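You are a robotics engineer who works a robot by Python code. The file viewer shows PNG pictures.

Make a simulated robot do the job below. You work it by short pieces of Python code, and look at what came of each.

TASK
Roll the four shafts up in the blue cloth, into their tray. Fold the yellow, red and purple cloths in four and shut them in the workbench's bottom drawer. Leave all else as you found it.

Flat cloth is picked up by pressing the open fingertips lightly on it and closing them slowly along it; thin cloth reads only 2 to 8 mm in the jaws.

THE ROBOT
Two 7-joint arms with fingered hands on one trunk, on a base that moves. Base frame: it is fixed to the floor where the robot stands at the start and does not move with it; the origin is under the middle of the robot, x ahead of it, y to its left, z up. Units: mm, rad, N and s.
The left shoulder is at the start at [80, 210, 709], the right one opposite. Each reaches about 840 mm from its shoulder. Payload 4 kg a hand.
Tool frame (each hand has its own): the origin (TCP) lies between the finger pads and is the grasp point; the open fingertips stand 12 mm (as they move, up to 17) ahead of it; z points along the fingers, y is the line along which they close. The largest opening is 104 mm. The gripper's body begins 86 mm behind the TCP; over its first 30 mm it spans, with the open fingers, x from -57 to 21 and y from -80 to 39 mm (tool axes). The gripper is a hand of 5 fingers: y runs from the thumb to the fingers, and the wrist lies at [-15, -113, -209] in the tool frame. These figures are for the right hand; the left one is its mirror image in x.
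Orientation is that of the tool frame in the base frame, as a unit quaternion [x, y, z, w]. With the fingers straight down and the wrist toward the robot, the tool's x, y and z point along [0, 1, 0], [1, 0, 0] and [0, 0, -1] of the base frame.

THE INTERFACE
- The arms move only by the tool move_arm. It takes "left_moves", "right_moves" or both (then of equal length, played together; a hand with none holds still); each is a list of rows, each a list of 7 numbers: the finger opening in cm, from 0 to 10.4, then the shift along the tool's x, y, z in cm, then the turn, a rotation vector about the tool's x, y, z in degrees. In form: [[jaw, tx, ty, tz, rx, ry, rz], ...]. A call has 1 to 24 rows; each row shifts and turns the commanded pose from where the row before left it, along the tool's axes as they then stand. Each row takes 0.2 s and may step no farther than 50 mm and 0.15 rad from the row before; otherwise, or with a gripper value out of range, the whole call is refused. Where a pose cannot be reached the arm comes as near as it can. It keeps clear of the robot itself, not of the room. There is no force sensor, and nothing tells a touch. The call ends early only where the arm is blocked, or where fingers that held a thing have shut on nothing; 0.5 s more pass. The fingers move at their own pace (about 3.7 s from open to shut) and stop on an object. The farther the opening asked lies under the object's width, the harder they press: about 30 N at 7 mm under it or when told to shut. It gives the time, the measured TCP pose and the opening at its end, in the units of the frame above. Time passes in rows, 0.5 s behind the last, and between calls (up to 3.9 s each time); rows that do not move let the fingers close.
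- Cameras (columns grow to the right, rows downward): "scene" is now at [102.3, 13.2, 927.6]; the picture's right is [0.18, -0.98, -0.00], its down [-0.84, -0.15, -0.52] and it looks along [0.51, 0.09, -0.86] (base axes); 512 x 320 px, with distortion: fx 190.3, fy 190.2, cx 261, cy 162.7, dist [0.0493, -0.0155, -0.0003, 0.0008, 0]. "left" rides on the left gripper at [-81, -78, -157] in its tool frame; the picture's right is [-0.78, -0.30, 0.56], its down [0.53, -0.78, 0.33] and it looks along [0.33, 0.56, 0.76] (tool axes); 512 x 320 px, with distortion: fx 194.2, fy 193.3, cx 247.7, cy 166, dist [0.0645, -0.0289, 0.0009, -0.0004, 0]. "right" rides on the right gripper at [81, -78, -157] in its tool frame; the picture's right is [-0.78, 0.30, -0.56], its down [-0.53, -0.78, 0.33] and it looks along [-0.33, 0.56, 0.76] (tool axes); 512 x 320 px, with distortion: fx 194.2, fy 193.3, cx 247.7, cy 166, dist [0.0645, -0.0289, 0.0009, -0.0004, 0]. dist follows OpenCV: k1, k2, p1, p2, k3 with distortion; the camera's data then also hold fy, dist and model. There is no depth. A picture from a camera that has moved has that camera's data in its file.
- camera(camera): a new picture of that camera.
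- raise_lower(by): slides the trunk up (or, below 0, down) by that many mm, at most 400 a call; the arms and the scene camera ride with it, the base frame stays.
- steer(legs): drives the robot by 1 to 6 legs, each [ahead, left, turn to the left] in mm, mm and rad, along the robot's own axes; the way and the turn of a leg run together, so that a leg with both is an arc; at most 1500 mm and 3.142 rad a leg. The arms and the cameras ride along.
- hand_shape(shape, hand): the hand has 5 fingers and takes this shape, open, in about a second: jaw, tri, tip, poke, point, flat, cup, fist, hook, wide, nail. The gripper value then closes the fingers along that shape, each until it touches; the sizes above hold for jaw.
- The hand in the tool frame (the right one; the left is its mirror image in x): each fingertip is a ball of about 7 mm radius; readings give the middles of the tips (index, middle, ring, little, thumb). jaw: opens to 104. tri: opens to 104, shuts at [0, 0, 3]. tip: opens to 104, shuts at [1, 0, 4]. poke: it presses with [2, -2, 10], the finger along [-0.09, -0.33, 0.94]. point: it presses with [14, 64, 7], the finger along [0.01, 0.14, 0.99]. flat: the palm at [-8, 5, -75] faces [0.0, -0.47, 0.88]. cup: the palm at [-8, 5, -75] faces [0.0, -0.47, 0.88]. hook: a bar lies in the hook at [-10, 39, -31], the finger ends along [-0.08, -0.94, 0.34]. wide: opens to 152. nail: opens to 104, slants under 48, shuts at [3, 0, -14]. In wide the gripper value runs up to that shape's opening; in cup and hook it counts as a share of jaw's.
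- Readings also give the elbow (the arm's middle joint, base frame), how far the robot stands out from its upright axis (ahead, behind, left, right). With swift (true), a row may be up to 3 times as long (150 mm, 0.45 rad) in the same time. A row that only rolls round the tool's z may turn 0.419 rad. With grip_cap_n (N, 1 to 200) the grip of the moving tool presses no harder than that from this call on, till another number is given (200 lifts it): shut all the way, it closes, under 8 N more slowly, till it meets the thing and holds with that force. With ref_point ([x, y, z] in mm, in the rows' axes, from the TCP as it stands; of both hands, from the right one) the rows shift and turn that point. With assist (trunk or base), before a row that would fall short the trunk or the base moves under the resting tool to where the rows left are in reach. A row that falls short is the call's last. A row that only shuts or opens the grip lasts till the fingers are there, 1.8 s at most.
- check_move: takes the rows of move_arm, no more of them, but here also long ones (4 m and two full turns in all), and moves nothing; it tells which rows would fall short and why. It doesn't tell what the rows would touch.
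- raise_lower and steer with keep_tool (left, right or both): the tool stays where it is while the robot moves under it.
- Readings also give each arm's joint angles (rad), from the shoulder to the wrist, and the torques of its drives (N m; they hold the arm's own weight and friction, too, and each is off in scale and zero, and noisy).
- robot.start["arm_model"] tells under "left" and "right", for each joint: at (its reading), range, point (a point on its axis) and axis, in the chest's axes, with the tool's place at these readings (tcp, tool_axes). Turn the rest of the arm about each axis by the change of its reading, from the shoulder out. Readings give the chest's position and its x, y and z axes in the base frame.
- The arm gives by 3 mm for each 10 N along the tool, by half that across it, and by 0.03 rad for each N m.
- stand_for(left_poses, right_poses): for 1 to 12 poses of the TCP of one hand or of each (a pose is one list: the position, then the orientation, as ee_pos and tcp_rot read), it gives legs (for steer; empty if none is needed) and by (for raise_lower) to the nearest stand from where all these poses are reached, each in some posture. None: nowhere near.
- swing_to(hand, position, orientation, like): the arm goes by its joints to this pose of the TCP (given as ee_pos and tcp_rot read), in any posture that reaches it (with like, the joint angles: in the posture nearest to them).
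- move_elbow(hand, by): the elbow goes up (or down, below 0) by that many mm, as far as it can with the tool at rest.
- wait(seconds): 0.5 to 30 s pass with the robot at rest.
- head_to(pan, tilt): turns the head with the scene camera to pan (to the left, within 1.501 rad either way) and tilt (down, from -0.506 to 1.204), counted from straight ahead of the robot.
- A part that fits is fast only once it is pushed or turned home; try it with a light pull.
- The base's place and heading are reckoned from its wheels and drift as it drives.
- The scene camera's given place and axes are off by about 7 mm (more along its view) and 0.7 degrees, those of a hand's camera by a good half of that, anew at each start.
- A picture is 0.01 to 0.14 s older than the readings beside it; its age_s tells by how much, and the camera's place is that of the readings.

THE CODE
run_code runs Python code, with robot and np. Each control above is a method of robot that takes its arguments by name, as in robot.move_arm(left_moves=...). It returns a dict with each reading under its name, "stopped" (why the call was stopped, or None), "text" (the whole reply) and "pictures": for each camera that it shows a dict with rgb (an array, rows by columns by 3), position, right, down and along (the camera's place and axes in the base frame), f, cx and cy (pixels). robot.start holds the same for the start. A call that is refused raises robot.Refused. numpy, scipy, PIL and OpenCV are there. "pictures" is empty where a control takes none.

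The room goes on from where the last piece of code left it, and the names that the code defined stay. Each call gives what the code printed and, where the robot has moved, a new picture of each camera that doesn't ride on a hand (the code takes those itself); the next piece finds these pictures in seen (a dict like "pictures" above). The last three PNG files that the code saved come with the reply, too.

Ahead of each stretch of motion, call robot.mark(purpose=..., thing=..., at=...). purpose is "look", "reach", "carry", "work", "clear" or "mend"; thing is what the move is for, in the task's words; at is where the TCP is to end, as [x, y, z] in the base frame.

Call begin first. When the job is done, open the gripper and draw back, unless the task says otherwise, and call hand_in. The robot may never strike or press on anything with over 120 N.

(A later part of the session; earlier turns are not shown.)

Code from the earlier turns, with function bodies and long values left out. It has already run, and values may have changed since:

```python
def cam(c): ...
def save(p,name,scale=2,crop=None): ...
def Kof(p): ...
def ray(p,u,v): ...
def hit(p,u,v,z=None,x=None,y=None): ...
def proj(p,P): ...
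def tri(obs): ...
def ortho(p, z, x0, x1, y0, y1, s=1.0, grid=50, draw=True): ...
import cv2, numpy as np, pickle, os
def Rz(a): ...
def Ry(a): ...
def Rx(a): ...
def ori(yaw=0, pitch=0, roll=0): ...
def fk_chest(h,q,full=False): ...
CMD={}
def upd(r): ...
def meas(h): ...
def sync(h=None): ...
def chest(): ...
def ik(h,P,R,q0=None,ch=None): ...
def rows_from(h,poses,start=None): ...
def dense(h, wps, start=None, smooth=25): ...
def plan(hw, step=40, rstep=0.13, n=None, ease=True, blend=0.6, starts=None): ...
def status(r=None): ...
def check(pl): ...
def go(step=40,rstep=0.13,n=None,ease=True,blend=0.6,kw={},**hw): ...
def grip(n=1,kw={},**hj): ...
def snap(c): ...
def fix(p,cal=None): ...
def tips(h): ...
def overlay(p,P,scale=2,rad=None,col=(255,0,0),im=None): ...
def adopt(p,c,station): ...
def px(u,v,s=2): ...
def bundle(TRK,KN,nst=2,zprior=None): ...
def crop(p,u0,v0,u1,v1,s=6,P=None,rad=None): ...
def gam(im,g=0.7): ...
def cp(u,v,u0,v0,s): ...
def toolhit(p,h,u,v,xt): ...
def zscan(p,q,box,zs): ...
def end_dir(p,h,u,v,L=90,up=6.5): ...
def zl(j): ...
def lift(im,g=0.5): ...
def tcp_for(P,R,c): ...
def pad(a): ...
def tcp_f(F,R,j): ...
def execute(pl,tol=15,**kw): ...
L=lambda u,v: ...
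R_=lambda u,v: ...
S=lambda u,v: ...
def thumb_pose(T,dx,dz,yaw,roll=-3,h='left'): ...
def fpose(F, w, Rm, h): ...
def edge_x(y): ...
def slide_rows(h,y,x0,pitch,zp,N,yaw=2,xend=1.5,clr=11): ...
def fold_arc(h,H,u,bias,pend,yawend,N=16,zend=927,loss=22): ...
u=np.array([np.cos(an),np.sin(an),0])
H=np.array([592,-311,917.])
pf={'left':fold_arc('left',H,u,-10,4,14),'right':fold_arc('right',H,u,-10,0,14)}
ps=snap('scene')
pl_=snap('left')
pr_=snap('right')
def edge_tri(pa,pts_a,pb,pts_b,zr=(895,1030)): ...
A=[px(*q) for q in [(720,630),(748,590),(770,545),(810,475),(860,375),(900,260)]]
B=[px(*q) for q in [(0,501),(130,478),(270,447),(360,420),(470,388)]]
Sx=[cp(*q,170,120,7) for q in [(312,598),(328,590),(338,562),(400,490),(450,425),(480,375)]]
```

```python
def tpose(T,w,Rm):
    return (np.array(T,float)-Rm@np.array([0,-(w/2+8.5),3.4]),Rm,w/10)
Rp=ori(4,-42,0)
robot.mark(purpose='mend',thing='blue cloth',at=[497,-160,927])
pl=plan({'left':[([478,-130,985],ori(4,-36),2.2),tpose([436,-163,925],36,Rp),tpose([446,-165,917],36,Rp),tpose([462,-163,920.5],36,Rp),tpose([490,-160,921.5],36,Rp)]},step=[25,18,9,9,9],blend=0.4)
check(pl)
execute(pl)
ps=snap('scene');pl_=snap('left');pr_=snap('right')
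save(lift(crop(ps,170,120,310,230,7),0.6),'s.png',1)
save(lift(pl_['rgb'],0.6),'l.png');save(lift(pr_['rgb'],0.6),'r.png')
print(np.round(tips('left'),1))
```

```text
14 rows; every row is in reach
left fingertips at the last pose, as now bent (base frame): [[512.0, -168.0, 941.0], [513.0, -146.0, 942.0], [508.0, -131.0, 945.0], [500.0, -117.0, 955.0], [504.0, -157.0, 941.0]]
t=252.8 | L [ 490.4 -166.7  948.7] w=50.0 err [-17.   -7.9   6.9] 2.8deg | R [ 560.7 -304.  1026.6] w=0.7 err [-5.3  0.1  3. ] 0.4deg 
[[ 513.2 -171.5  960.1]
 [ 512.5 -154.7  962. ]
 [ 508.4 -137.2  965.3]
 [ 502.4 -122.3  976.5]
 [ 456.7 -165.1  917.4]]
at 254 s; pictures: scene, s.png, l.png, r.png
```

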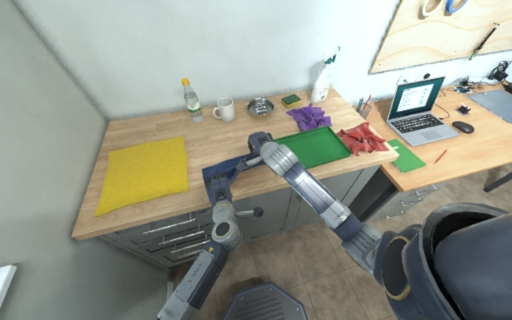

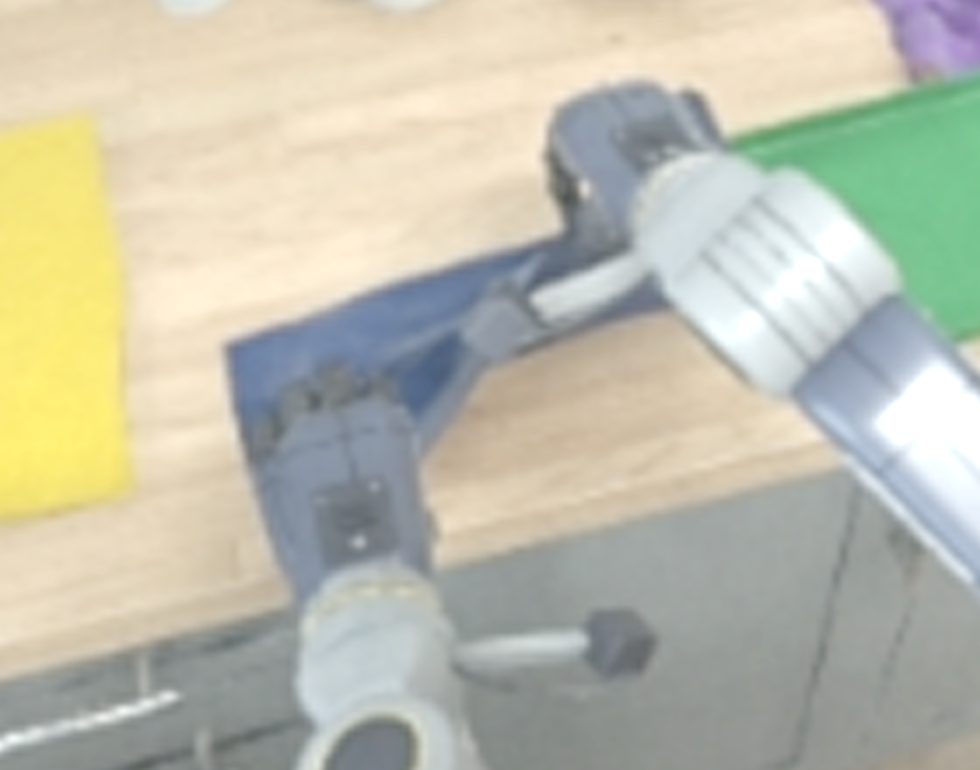

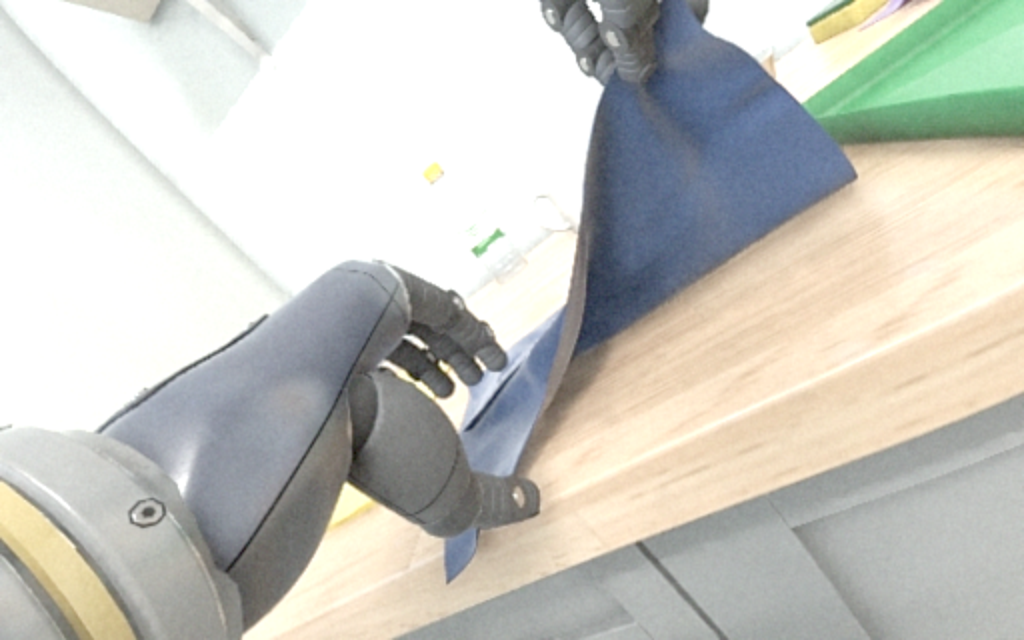

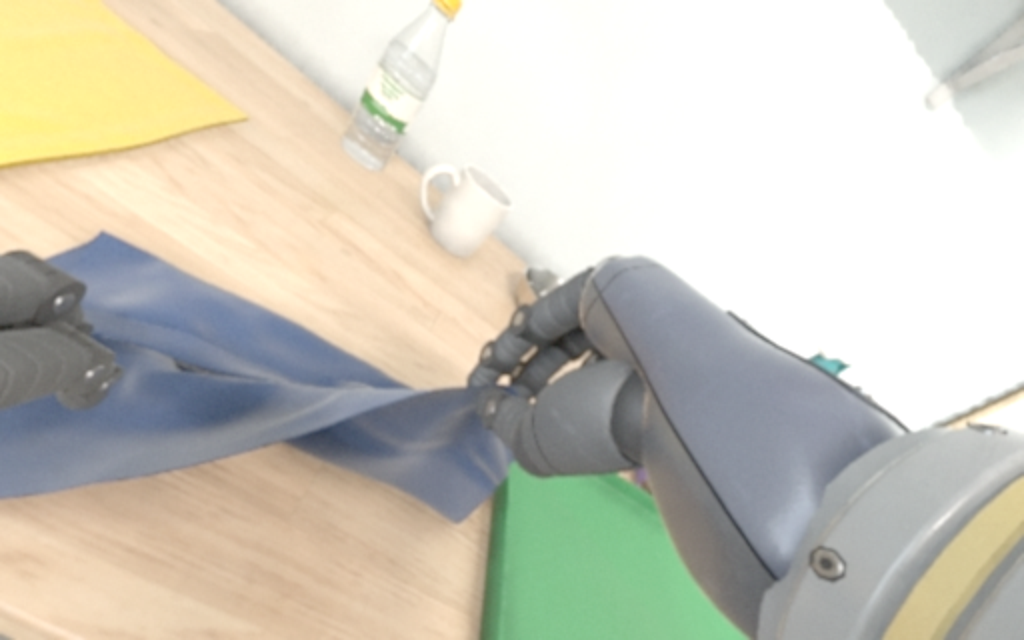

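```python
pl=plan({'left':[tpose([452,-164,921.5],36,Rp),tpose([452,-172,928],36,Rp),tpose([478,-180,926],36,Rp),tpose([497,-172,925],36,Rp),tpose([494,-155,925],36,Rp)]},step=[16,9,10,9,9],blend=0.3)
check(pl)
execute(pl)
ps=snap('scene');pl_=snap('left');pr_=snap('right')
save(lift(crop(ps,170,120,310,230,7),0.6),'s.png',1)
save(lift(pl_['rgb'],0.6),'l.png');save(lift(pr_['rgb'],0.6),'r.png')
print(np.round(tips('left'),1))
```

```text
12 rows; every row is in reach
left fingertips at the last pose, as now bent (base frame): [[533.0, -159.0, 959.0], [532.0, -142.0, 960.0], [528.0, -125.0, 963.0], [520.0, -111.0, 973.0], [480.0, -152.0, 915.0]]
t=257.1 | L [ 510.8 -153.8  945.8] w=35.3 err [-0.6 -0.   0.5] 0.4deg | R [ 566.9 -303.7 1023.5] w=0.7 err [ 0.9  0.4 -0.1] 0.2deg 
[[ 533.1 -158.4  958.2]
 [ 532.1 -141.6  960.1]
 [ 527.7 -124.2  963.3]
 [ 520.9 -109.4  974.2]
 [ 494.6 -156.   927.3]]
at 257 s; pictures: scene, s.png, l.png, r.png
```

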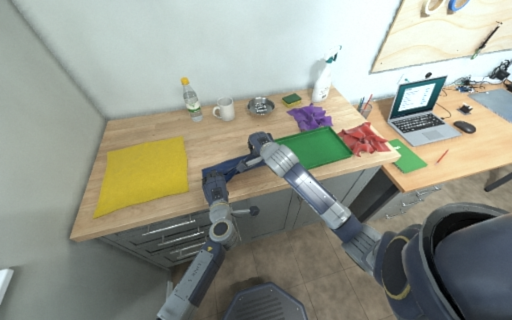

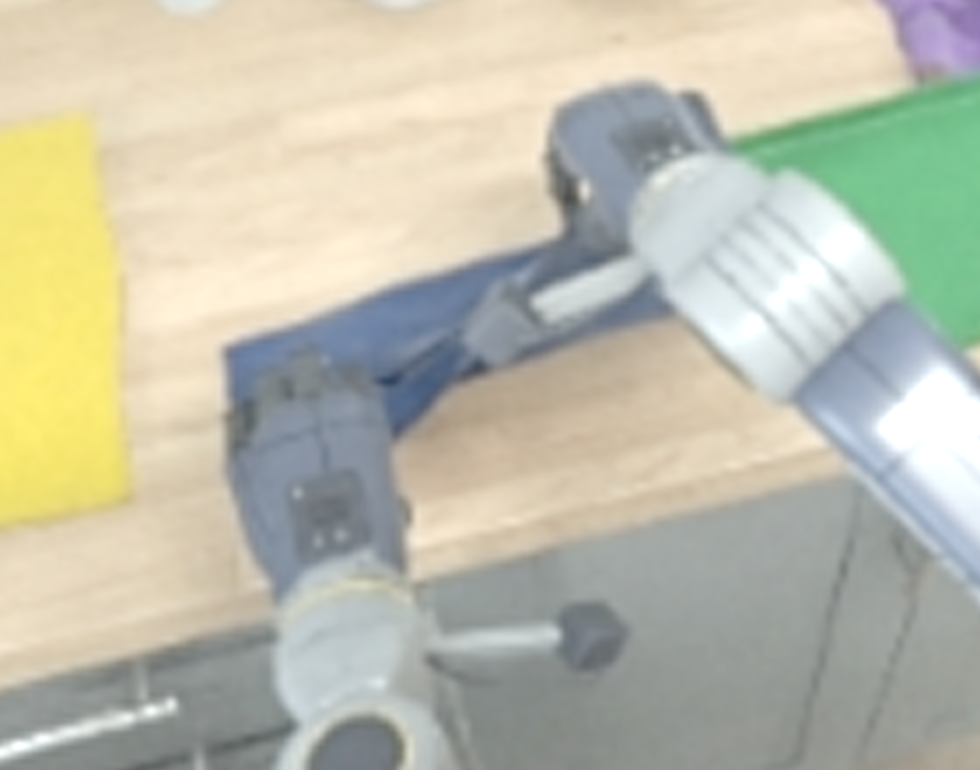

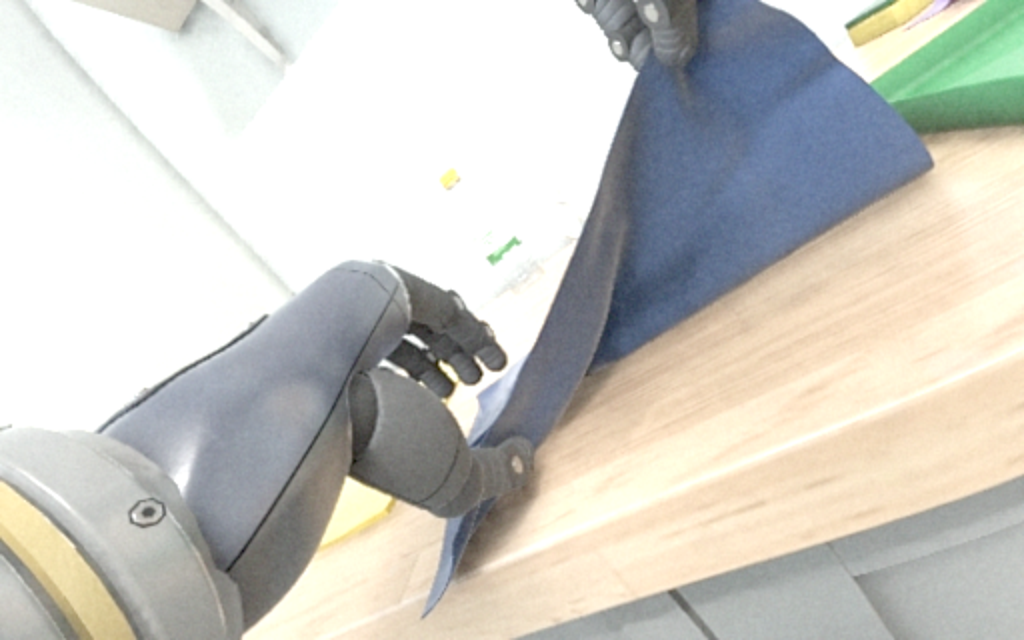

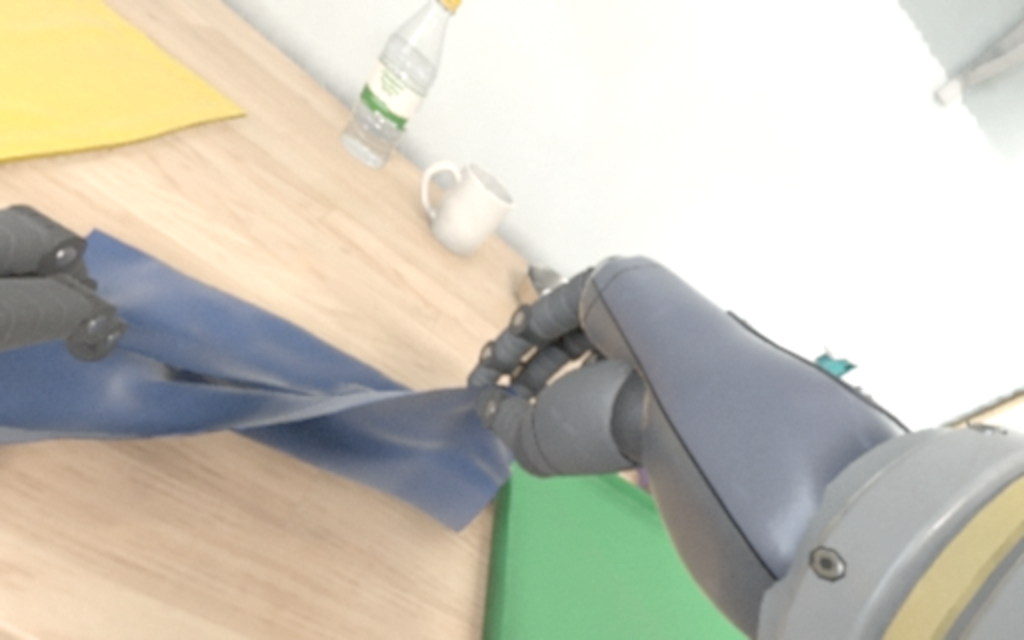

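```python
save(lift(crop(pl_,190,140,330,320,5),0.7),'l.png',1)
save(lift(crop(pr_,0,140,200,260,5),0.6),'r.png',1)
A=[px(*q) for q in [(490,432),(510,395),(535,345),(570,270),(600,190)]]
B=[px(*q) for q in [(0,428),(70,432),(130,432),(230,416),(300,402),(400,392),(470,388)]]
print(*edge_tri(pl_,A,pr_,B),sep='\n')
```

```text
(array([ 410.8, -208. ,  983. ]), 1.4)
(array([ 497.8, -169.3,  952. ]), 0.6)
(array([ 505.6, -190.3,  963. ]), 0.1)
(array([ 526.4, -217.6,  977.5]), 0.6)
(array([ 546.8, -245.6,  996. ]), 1.8)
at 257 s; pictures: l.png, r.png
```

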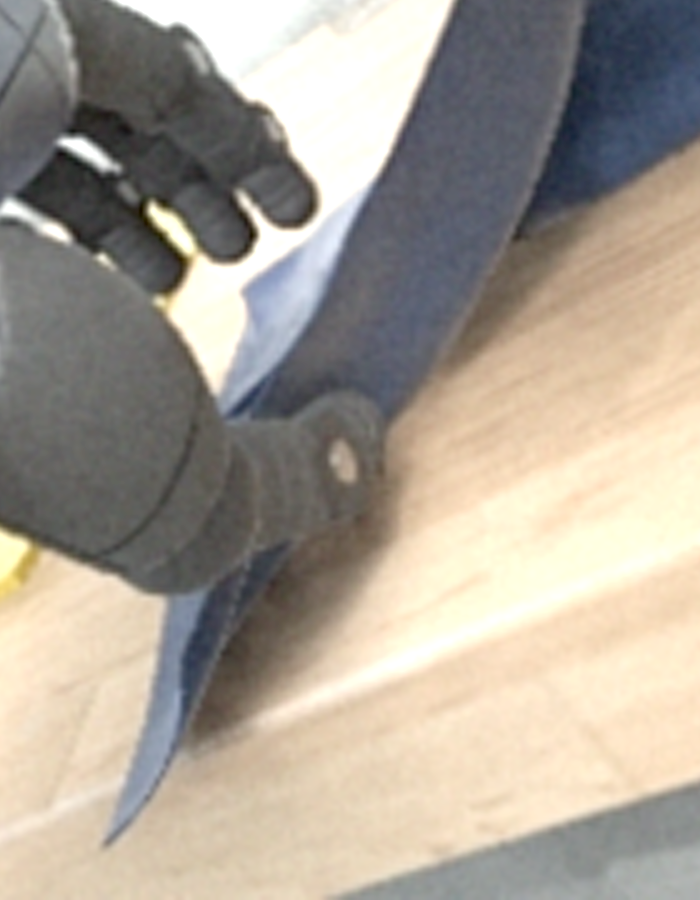

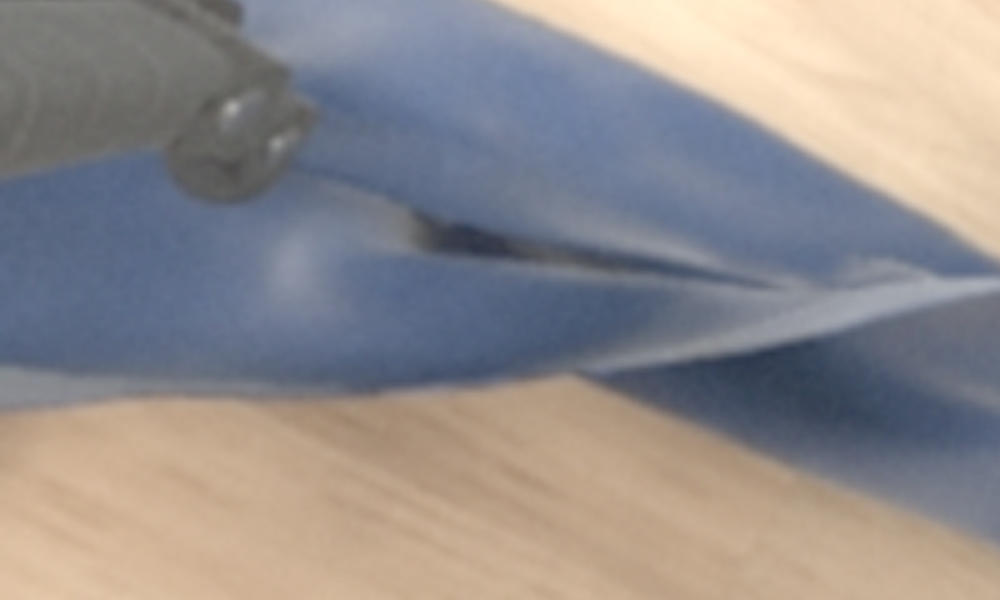

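```python
robot.mark(purpose='work',thing='blue cloth',at=[702,-286,927])
rr=pf['right'][7:]
ll=plan({'left':[tpose([470,-168,927],36,Rp),([462,-140,965],ori(0,-32),4.0),([470,-110,985],ori(-8,-22),4.5)]},n=len(rr),step=[12,20,20])['left']
pl={'left':ll,'right':rr};check(pl)
try: execute(pl)
except RuntimeError as e: print(e)
ps=snap('scene');pl_=snap('left');pr_=snap('right')
save(lift(crop(ps,170,120,310,230,7),0.6),'s.png',1)
save(lift(pl_['rgb'],0.6),'l.png');save(lift(pr_['rgb'],0.6),'r.png')
```

```text
9 rows; every row is in reach
left fingertips at the last pose, as now bent (base frame): [[493.0, -120.0, 990.0], [496.0, -103.0, 992.0], [497.0, -86.0, 995.0], [496.0, -71.0, 1007.0], [447.0, -108.0, 973.0]]
right fingertips at the last pose, as now bent (base frame): [[708.0, -275.0, 924.0], [709.0, -295.0, 925.0], [710.0, -311.0, 928.0], [717.0, -326.0, 940.0], [702.0, -283.0, 928.0]]
t=260.1 | L [ 469.  -110.   985.8] w=44.6 err [-1.   0.   0.8] 0.1deg | R [ 702.1 -285.7  927. ] w=0.7 err [0.2 0.1 0. ] 0.2deg
at 260 s; pictures: scene, s.png, l.png, r.png
```

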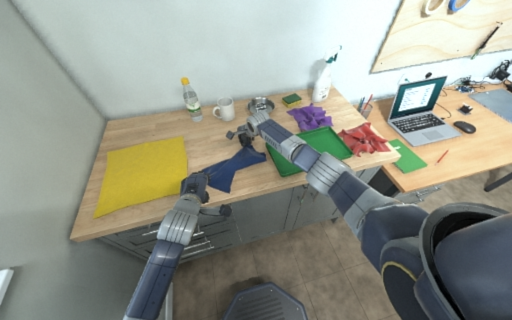

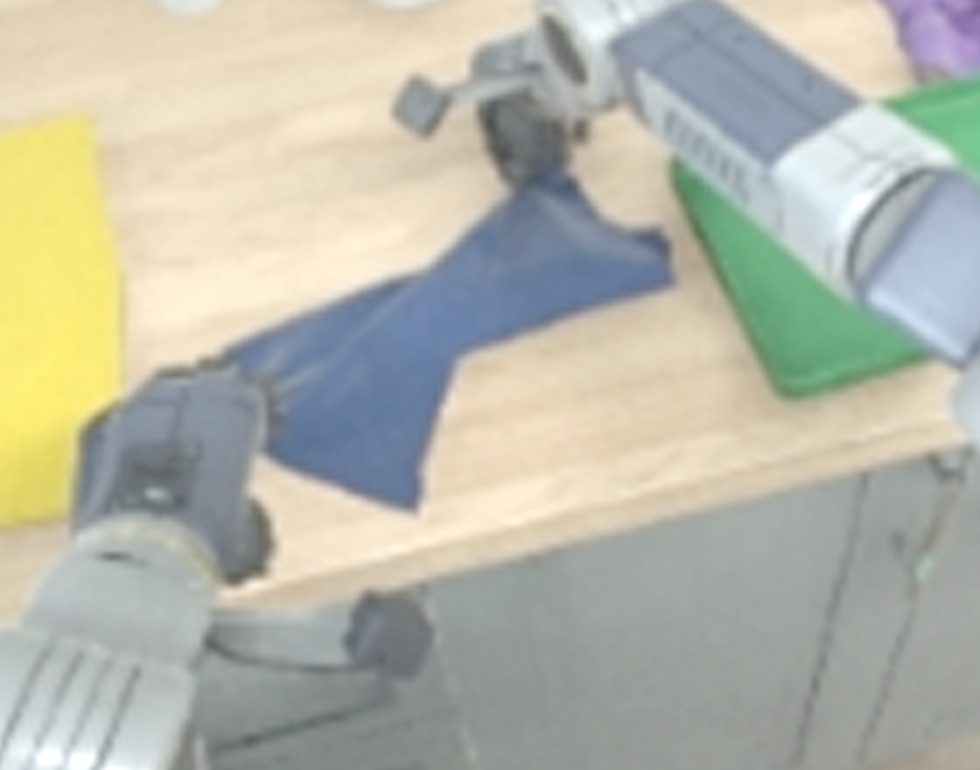

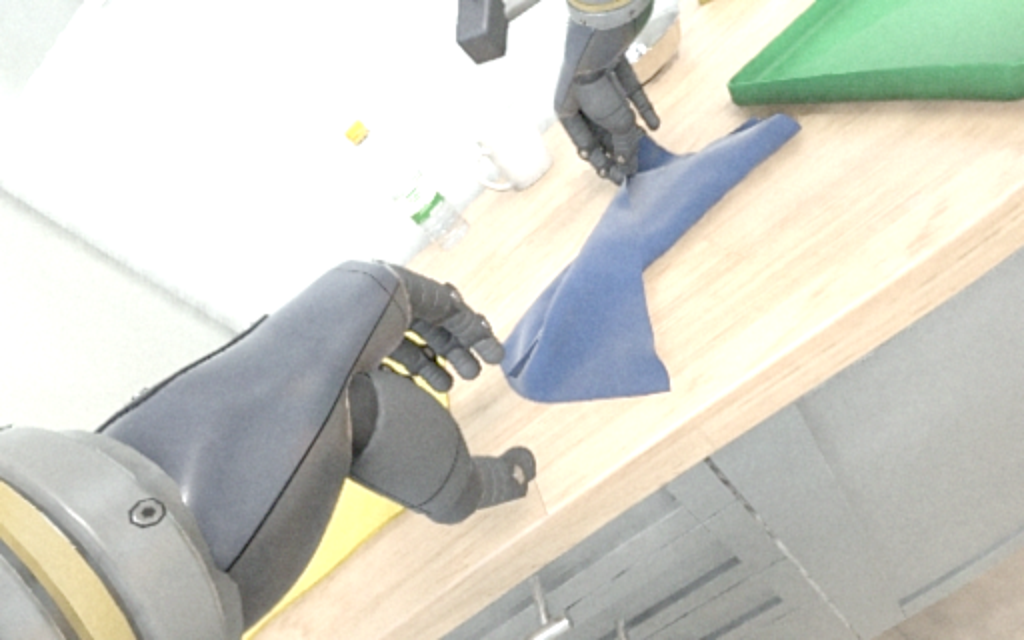

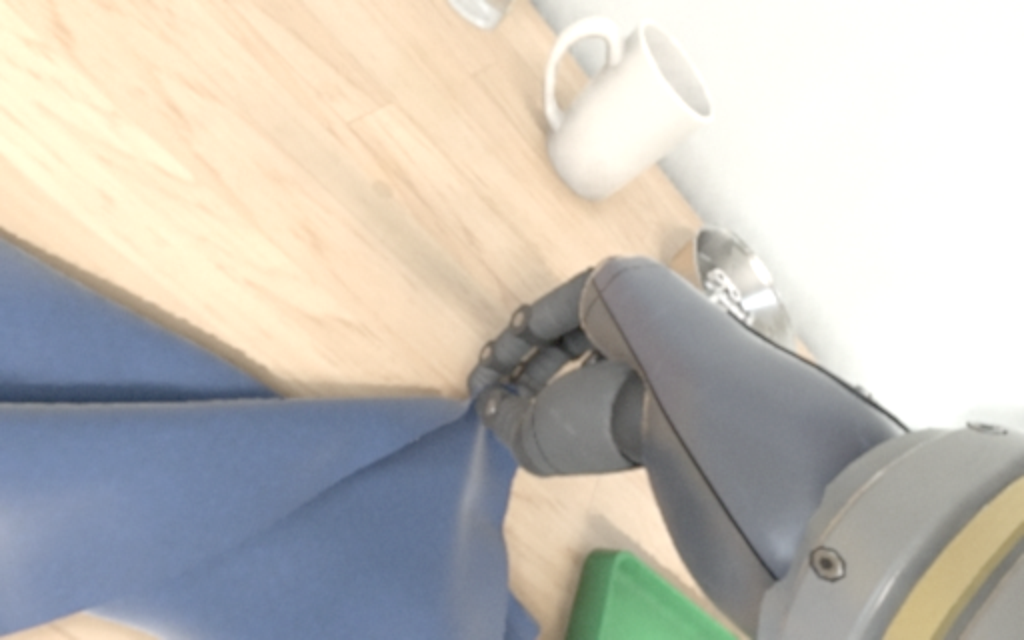

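```python
save(lift(ortho(ps,915,440,760,-400,-40,2.6),0.6),'s.png',1)
save(lift(ortho(pl_,915,440,760,-400,-40,2.6),0.7),'l.png',1)
save(lift(crop(pl_,235,50,410,215,5),0.9),'r.png',1)
print(tri([(pl_,*px(669,391)),(ps,*cp(417,513,170,120,7))]))
```

```text
(array([ 488.864, -177.993,  898.013]), array([0., 0.]))
at 260 s; pictures: s.png, l.png, r.png
```

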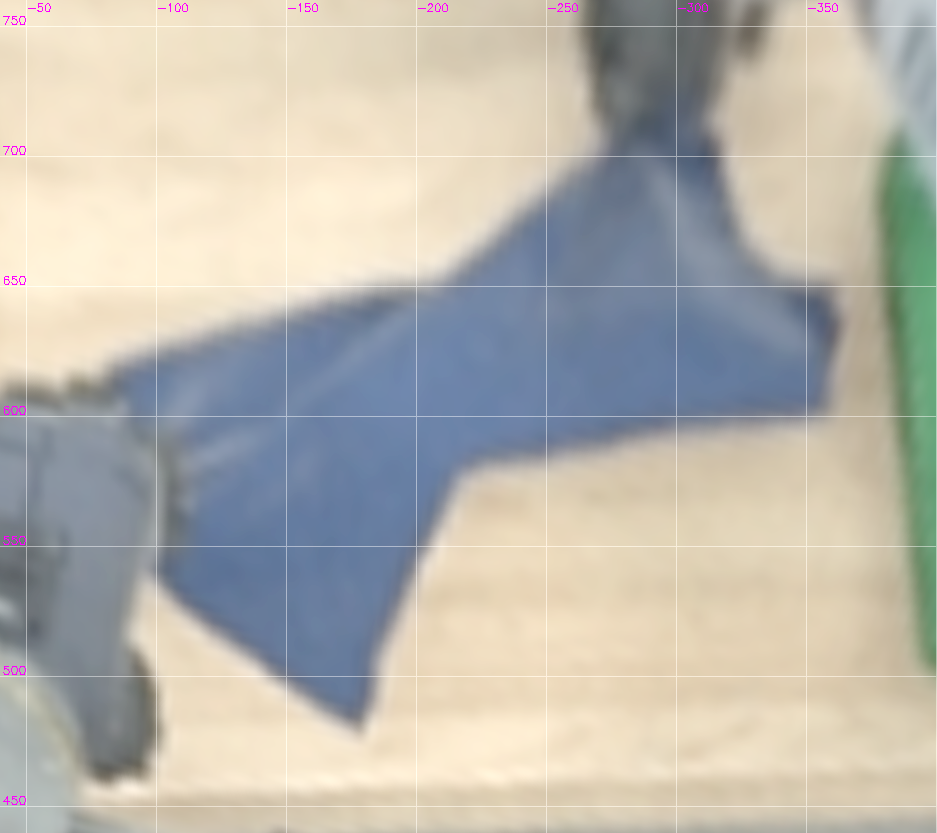

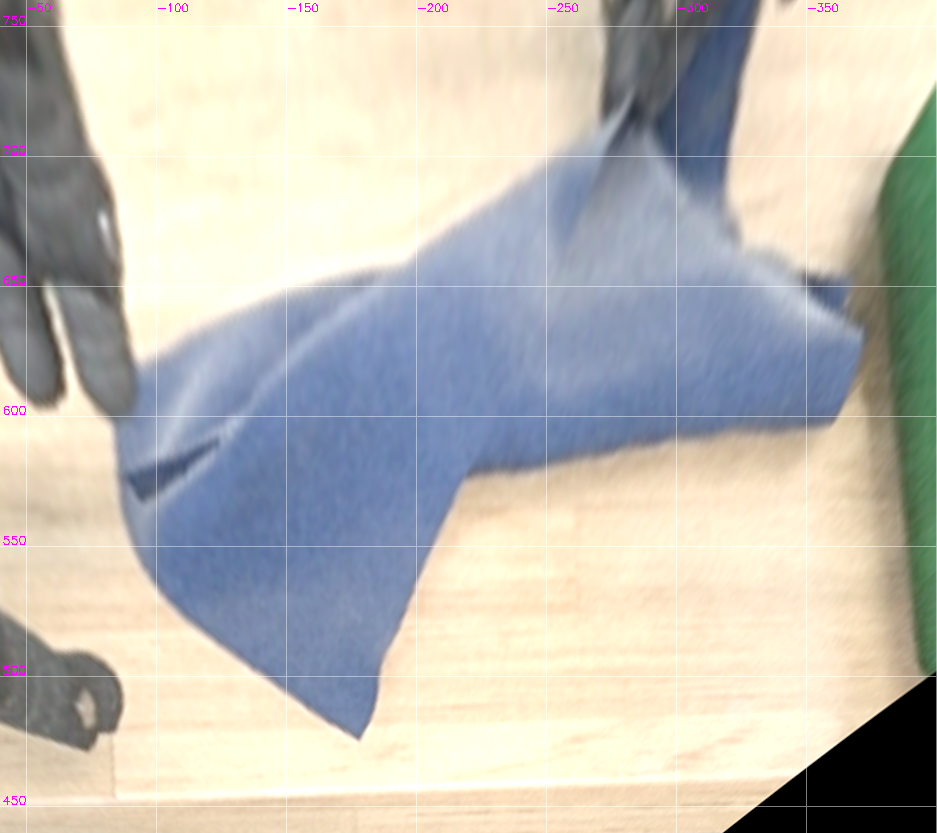

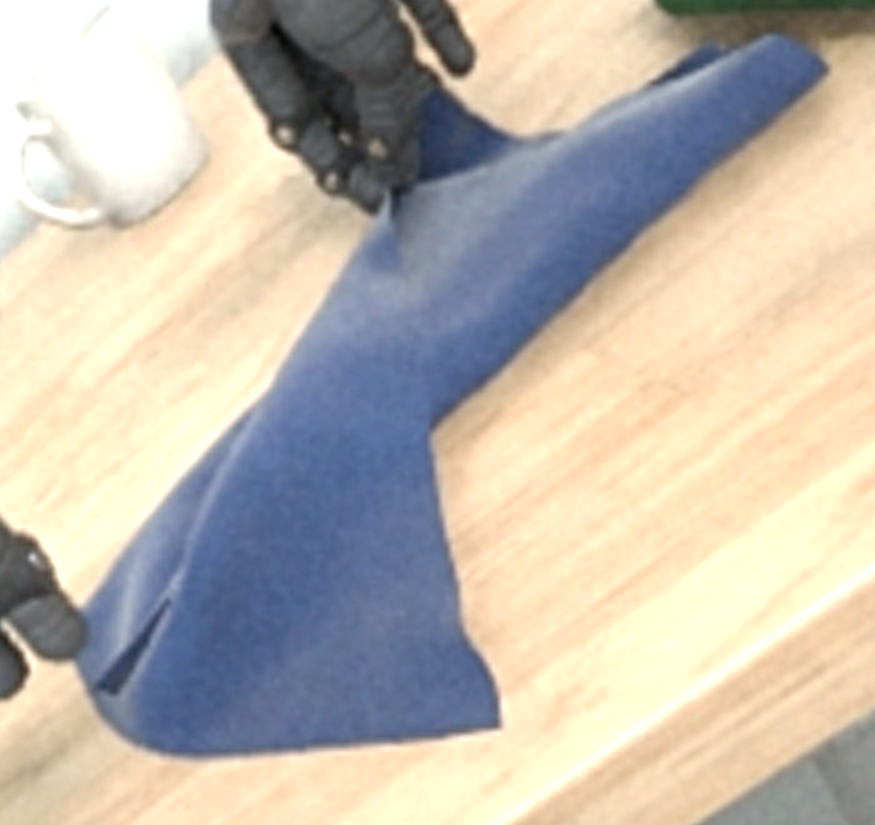

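```python
Rs=ori(-90,15,-3)
robot.mark(purpose='mend',thing='blue cloth',at=[533,-200,932])
Rr=CMD['right'][1]
pl=plan({'left':[([500,-150,995],ori(-45,-5,0),5.0),fpose([533,-236,975],54,Rs,'left'),fpose([533,-238,940],54,Rs,'left')],
         'right':[([698,-286,955],ori(18,-3),0),([686,-285,985],ori(24,-6),0),([686,-285,985],ori(24,-6),0)]},step=[30,30,15],rstep=0.145)
check(pl)
execute(pl)
ps=snap('scene');pl_=snap('left');pr_=snap('right')
save(lift(crop(ps,170,110,310,220,7),0.6),'s.png',1)
save(lift(pl_['rgb'],0.6),'l.png');save(lift(pr_['rgb'],0.6),'r.png')
print(np.round(tips('left'),1))
```

```text
15 rows; every row is in reach
left fingertips at the last pose, as now bent (base frame): [[526.0, -233.0, 942.0], [543.0, -233.0, 941.0], [560.0, -235.0, 944.0], [576.0, -240.0, 954.0], [532.0, -177.0, 958.0]]
right fingertips at the last pose, as now bent (base frame): [[691.0, -273.0, 983.0], [695.0, -293.0, 983.0], [699.0, -308.0, 986.0], [707.0, -322.0, 998.0], [686.0, -282.0, 986.0]]
t=264.2 | L [ 532.3 -207.   952.9] w=52.6 err [-0.9 -1.1  0.2] 0.3deg | R [ 686.3 -284.8  985.7] w=0.7 err [0.3 0.2 0.7] 0.4deg 
[[ 525.7 -238.1  940.7]
 [ 543.7 -238.6  938.8]
 [ 559.4 -239.4  942.5]
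 [ 575.4 -245.2  952.7]
 [ 531.6 -173.9  959.2]]
at 264 s; pictures: scene, s.png, l.png, r.png
```

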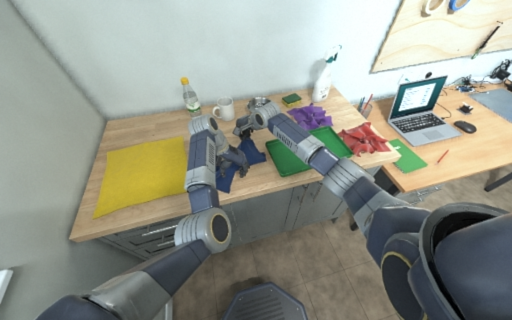

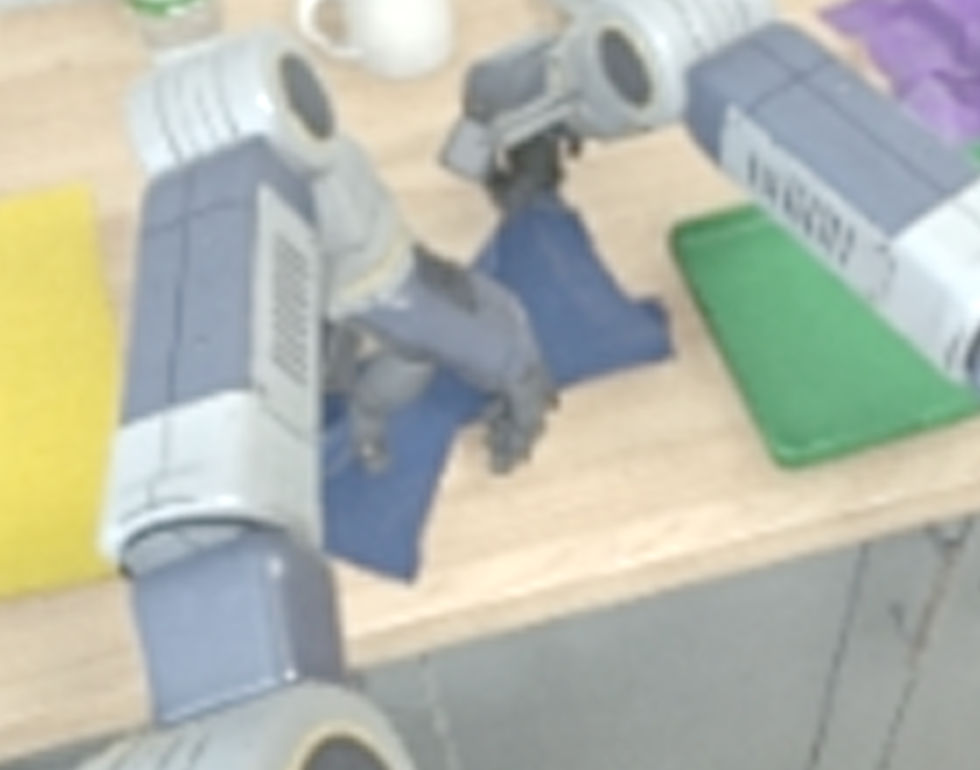

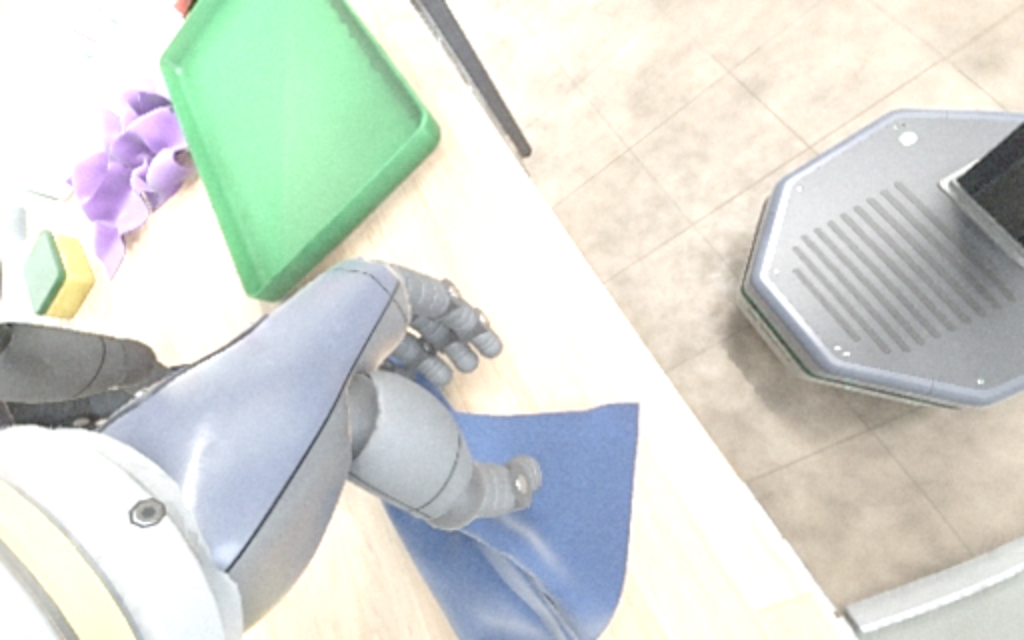

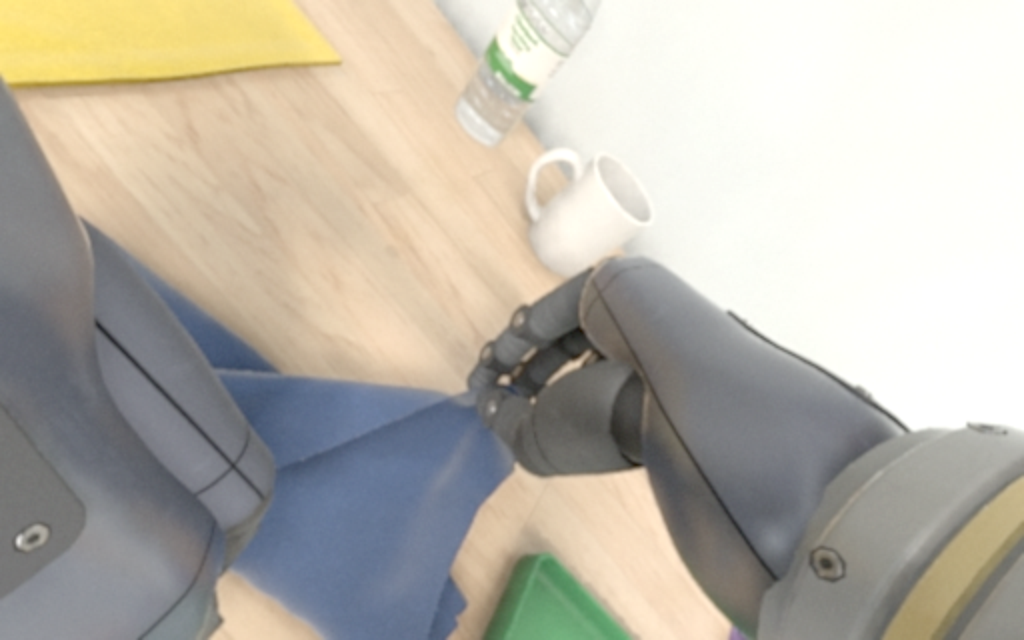

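```python
A=[px(*q) for q in [(636,404),(600,407),(560,413),(520,415),(490,415),(460,412)]]
Sx=[cp(*q,170,110,7) for q in [(413,583),(420,545),(428,500),(445,450),(460,425),(470,400)]]
print(*edge_tri(pl_,A,ps,Sx),sep='\n')
print('scene check tips',[np.round(proj(ps,t)[0],1) for t in tips('left')])
save(lift(crop(ps,205,145,260,200,16,P=tips('left'),rad=7),0.6),'s.png',1)
save(lift(ortho(pl_,911,440,640,-300,-60,3.5),0.9),'l.png',1)
save(lift(ortho(ps,911,440,640,-300,-60,3.5),0.7),'r.png',1)
```

```text
(array([ 477.2, -177.9,  919.5]), 0.0)
(array([ 492.5, -184.1,  925.5]), 0.0)
(array([ 511.7, -190.4,  928. ]), 0.0)
(array([ 530.4, -198.7,  932.5]), 0.0)
(array([ 545.3, -206.1,  934.5]), 0.0)
(array([ 562. , -216.2,  933. ]), 0.0)
scene check tips [array([241.4, 176.3]), array([240.8, 172.9]), array([240.2, 169.2]), array([240.7, 164.4]), array([224.2, 175.7])]
at 264 s; pictures: s.png, l.png, r.png
```

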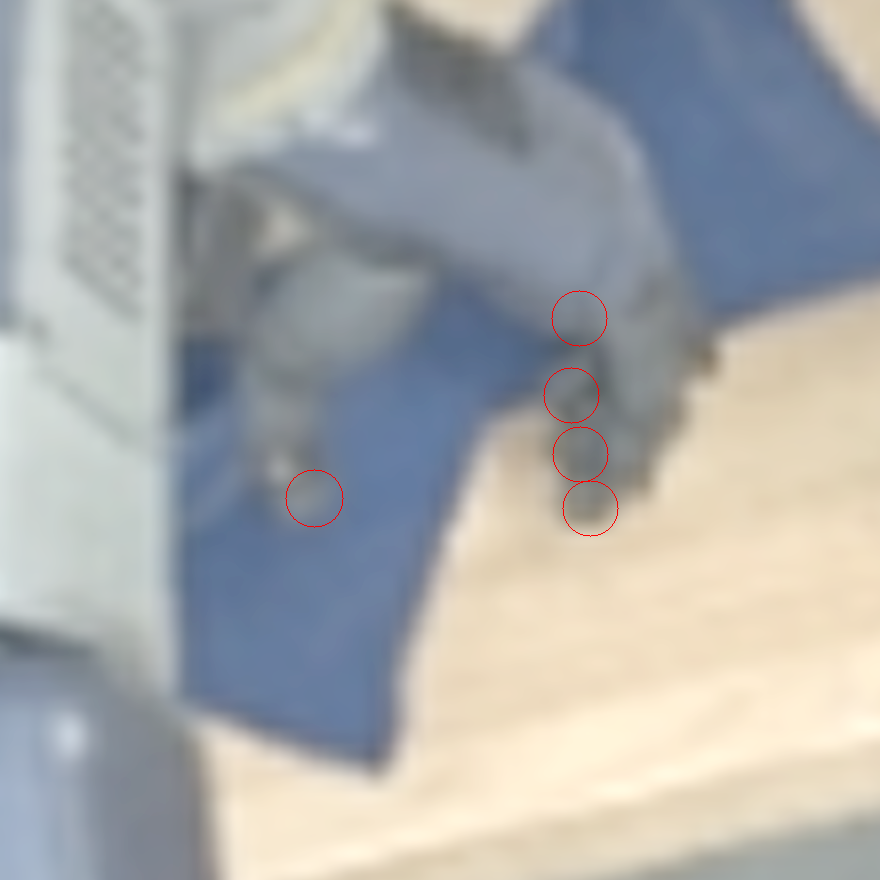

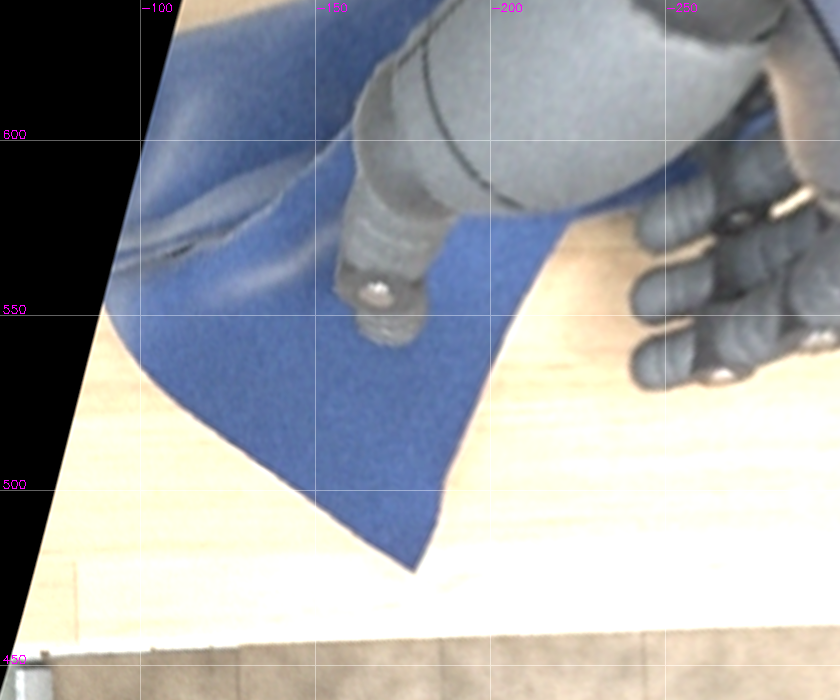

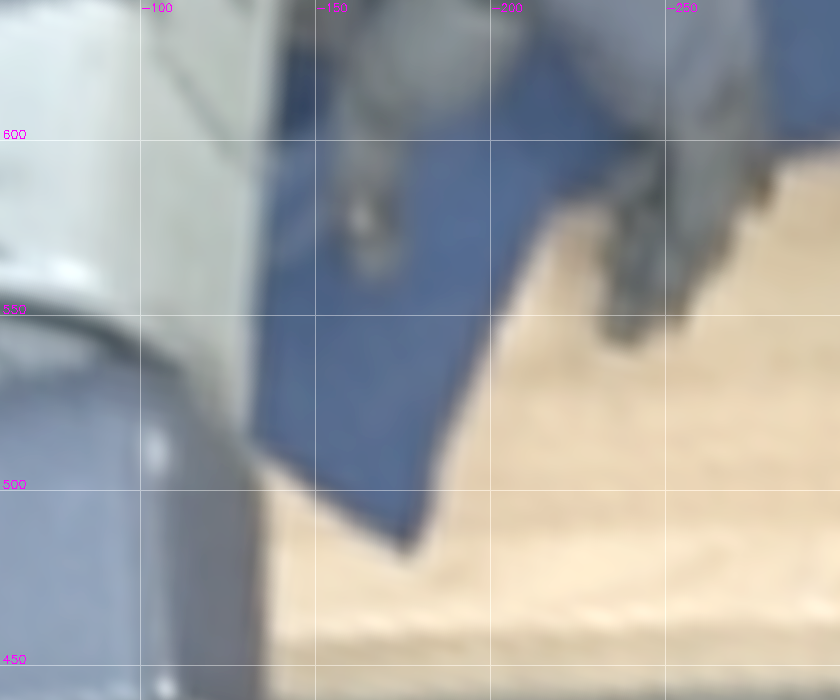

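```python
Rr=ori(24,-8)
ll=[fpose([531,-237,930],54,Rs,'left'),fpose([530,-236,922.5],54,Rs,'left'),fpose([530,-234,920.8],52,Rs,'left')]
for k in range(1,11):
    w=52*(1-k/10);ll.append(fpose([530,-234+5.1*k,920.8+max(0,k-7)*1.2],w if w>=10 else 0,Rs,'left'))
    if w<10: ll[-1]=(fpose([530,-234+5.1*k,920.8+max(0,k-7)*1.2],w,Rs,'left')[0],Rs,0.0)
ll+=[(ll[-1][0]+[0,0,1.5],Rs,0.0),(ll[-1][0]+[0,0,3],Rs,0.0),(ll[-1][0]+[0,0,4],Rs,0.0)]
rr=[(np.array([685,-285,993.]),ori(24,-7),0),(np.array([683,-284,1003.]),Rr,0)]+[(np.array([682,-284,1007.]),Rr,0)]*(len(ll)-2)
pl={'left':ll,'right':rr};check(pl)
try: execute(pl,grip_cap_n=20)
except RuntimeError as e: print(e)
ps=snap('scene');pl_=snap('left');pr_=snap('right')
save(lift(crop(ps,170,110,310,220,7),0.6),'s.png',1)
save(lift(crop(pl_,170,130,350,320,5),0.9),'l.png',1);save(lift(pr_['rgb'],0.6),'r.png')
print(np.round(tips('left'),1))
```

```text
16 rows; every row is in reach
left fingertips at the last pose, as now bent (base frame): [[523.0, -209.0, 922.0], [540.0, -209.0, 921.0], [556.0, -210.0, 924.0], [572.0, -216.0, 934.0], [529.0, -144.0, 940.0]]
right fingertips at the last pose, as now bent (base frame): [[687.0, -272.0, 1005.0], [691.0, -291.0, 1006.0], [695.0, -307.0, 1008.0], [702.0, -322.0, 1020.0], [682.0, -281.0, 1008.0]]
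t=267.9 | L [ 529.1 -178.3  934. ] w=0.0 err [-1.1 -1.3 -0.1] 0.3deg | R [ 681.4 -283.8 1008. ] w=0.0 err [-0.6  0.2  1. ] 0.3deg 
[[ 522.1 -179.5  929.6]
 [ 540.4 -178.9  929.7]
 [ 556.3 -178.2  932.1]
 [ 571.3 -183.   942.5]
 [ 529.9 -177.2  932.3]]
at 268 s; pictures: scene, s.png, l.png, r.png
```

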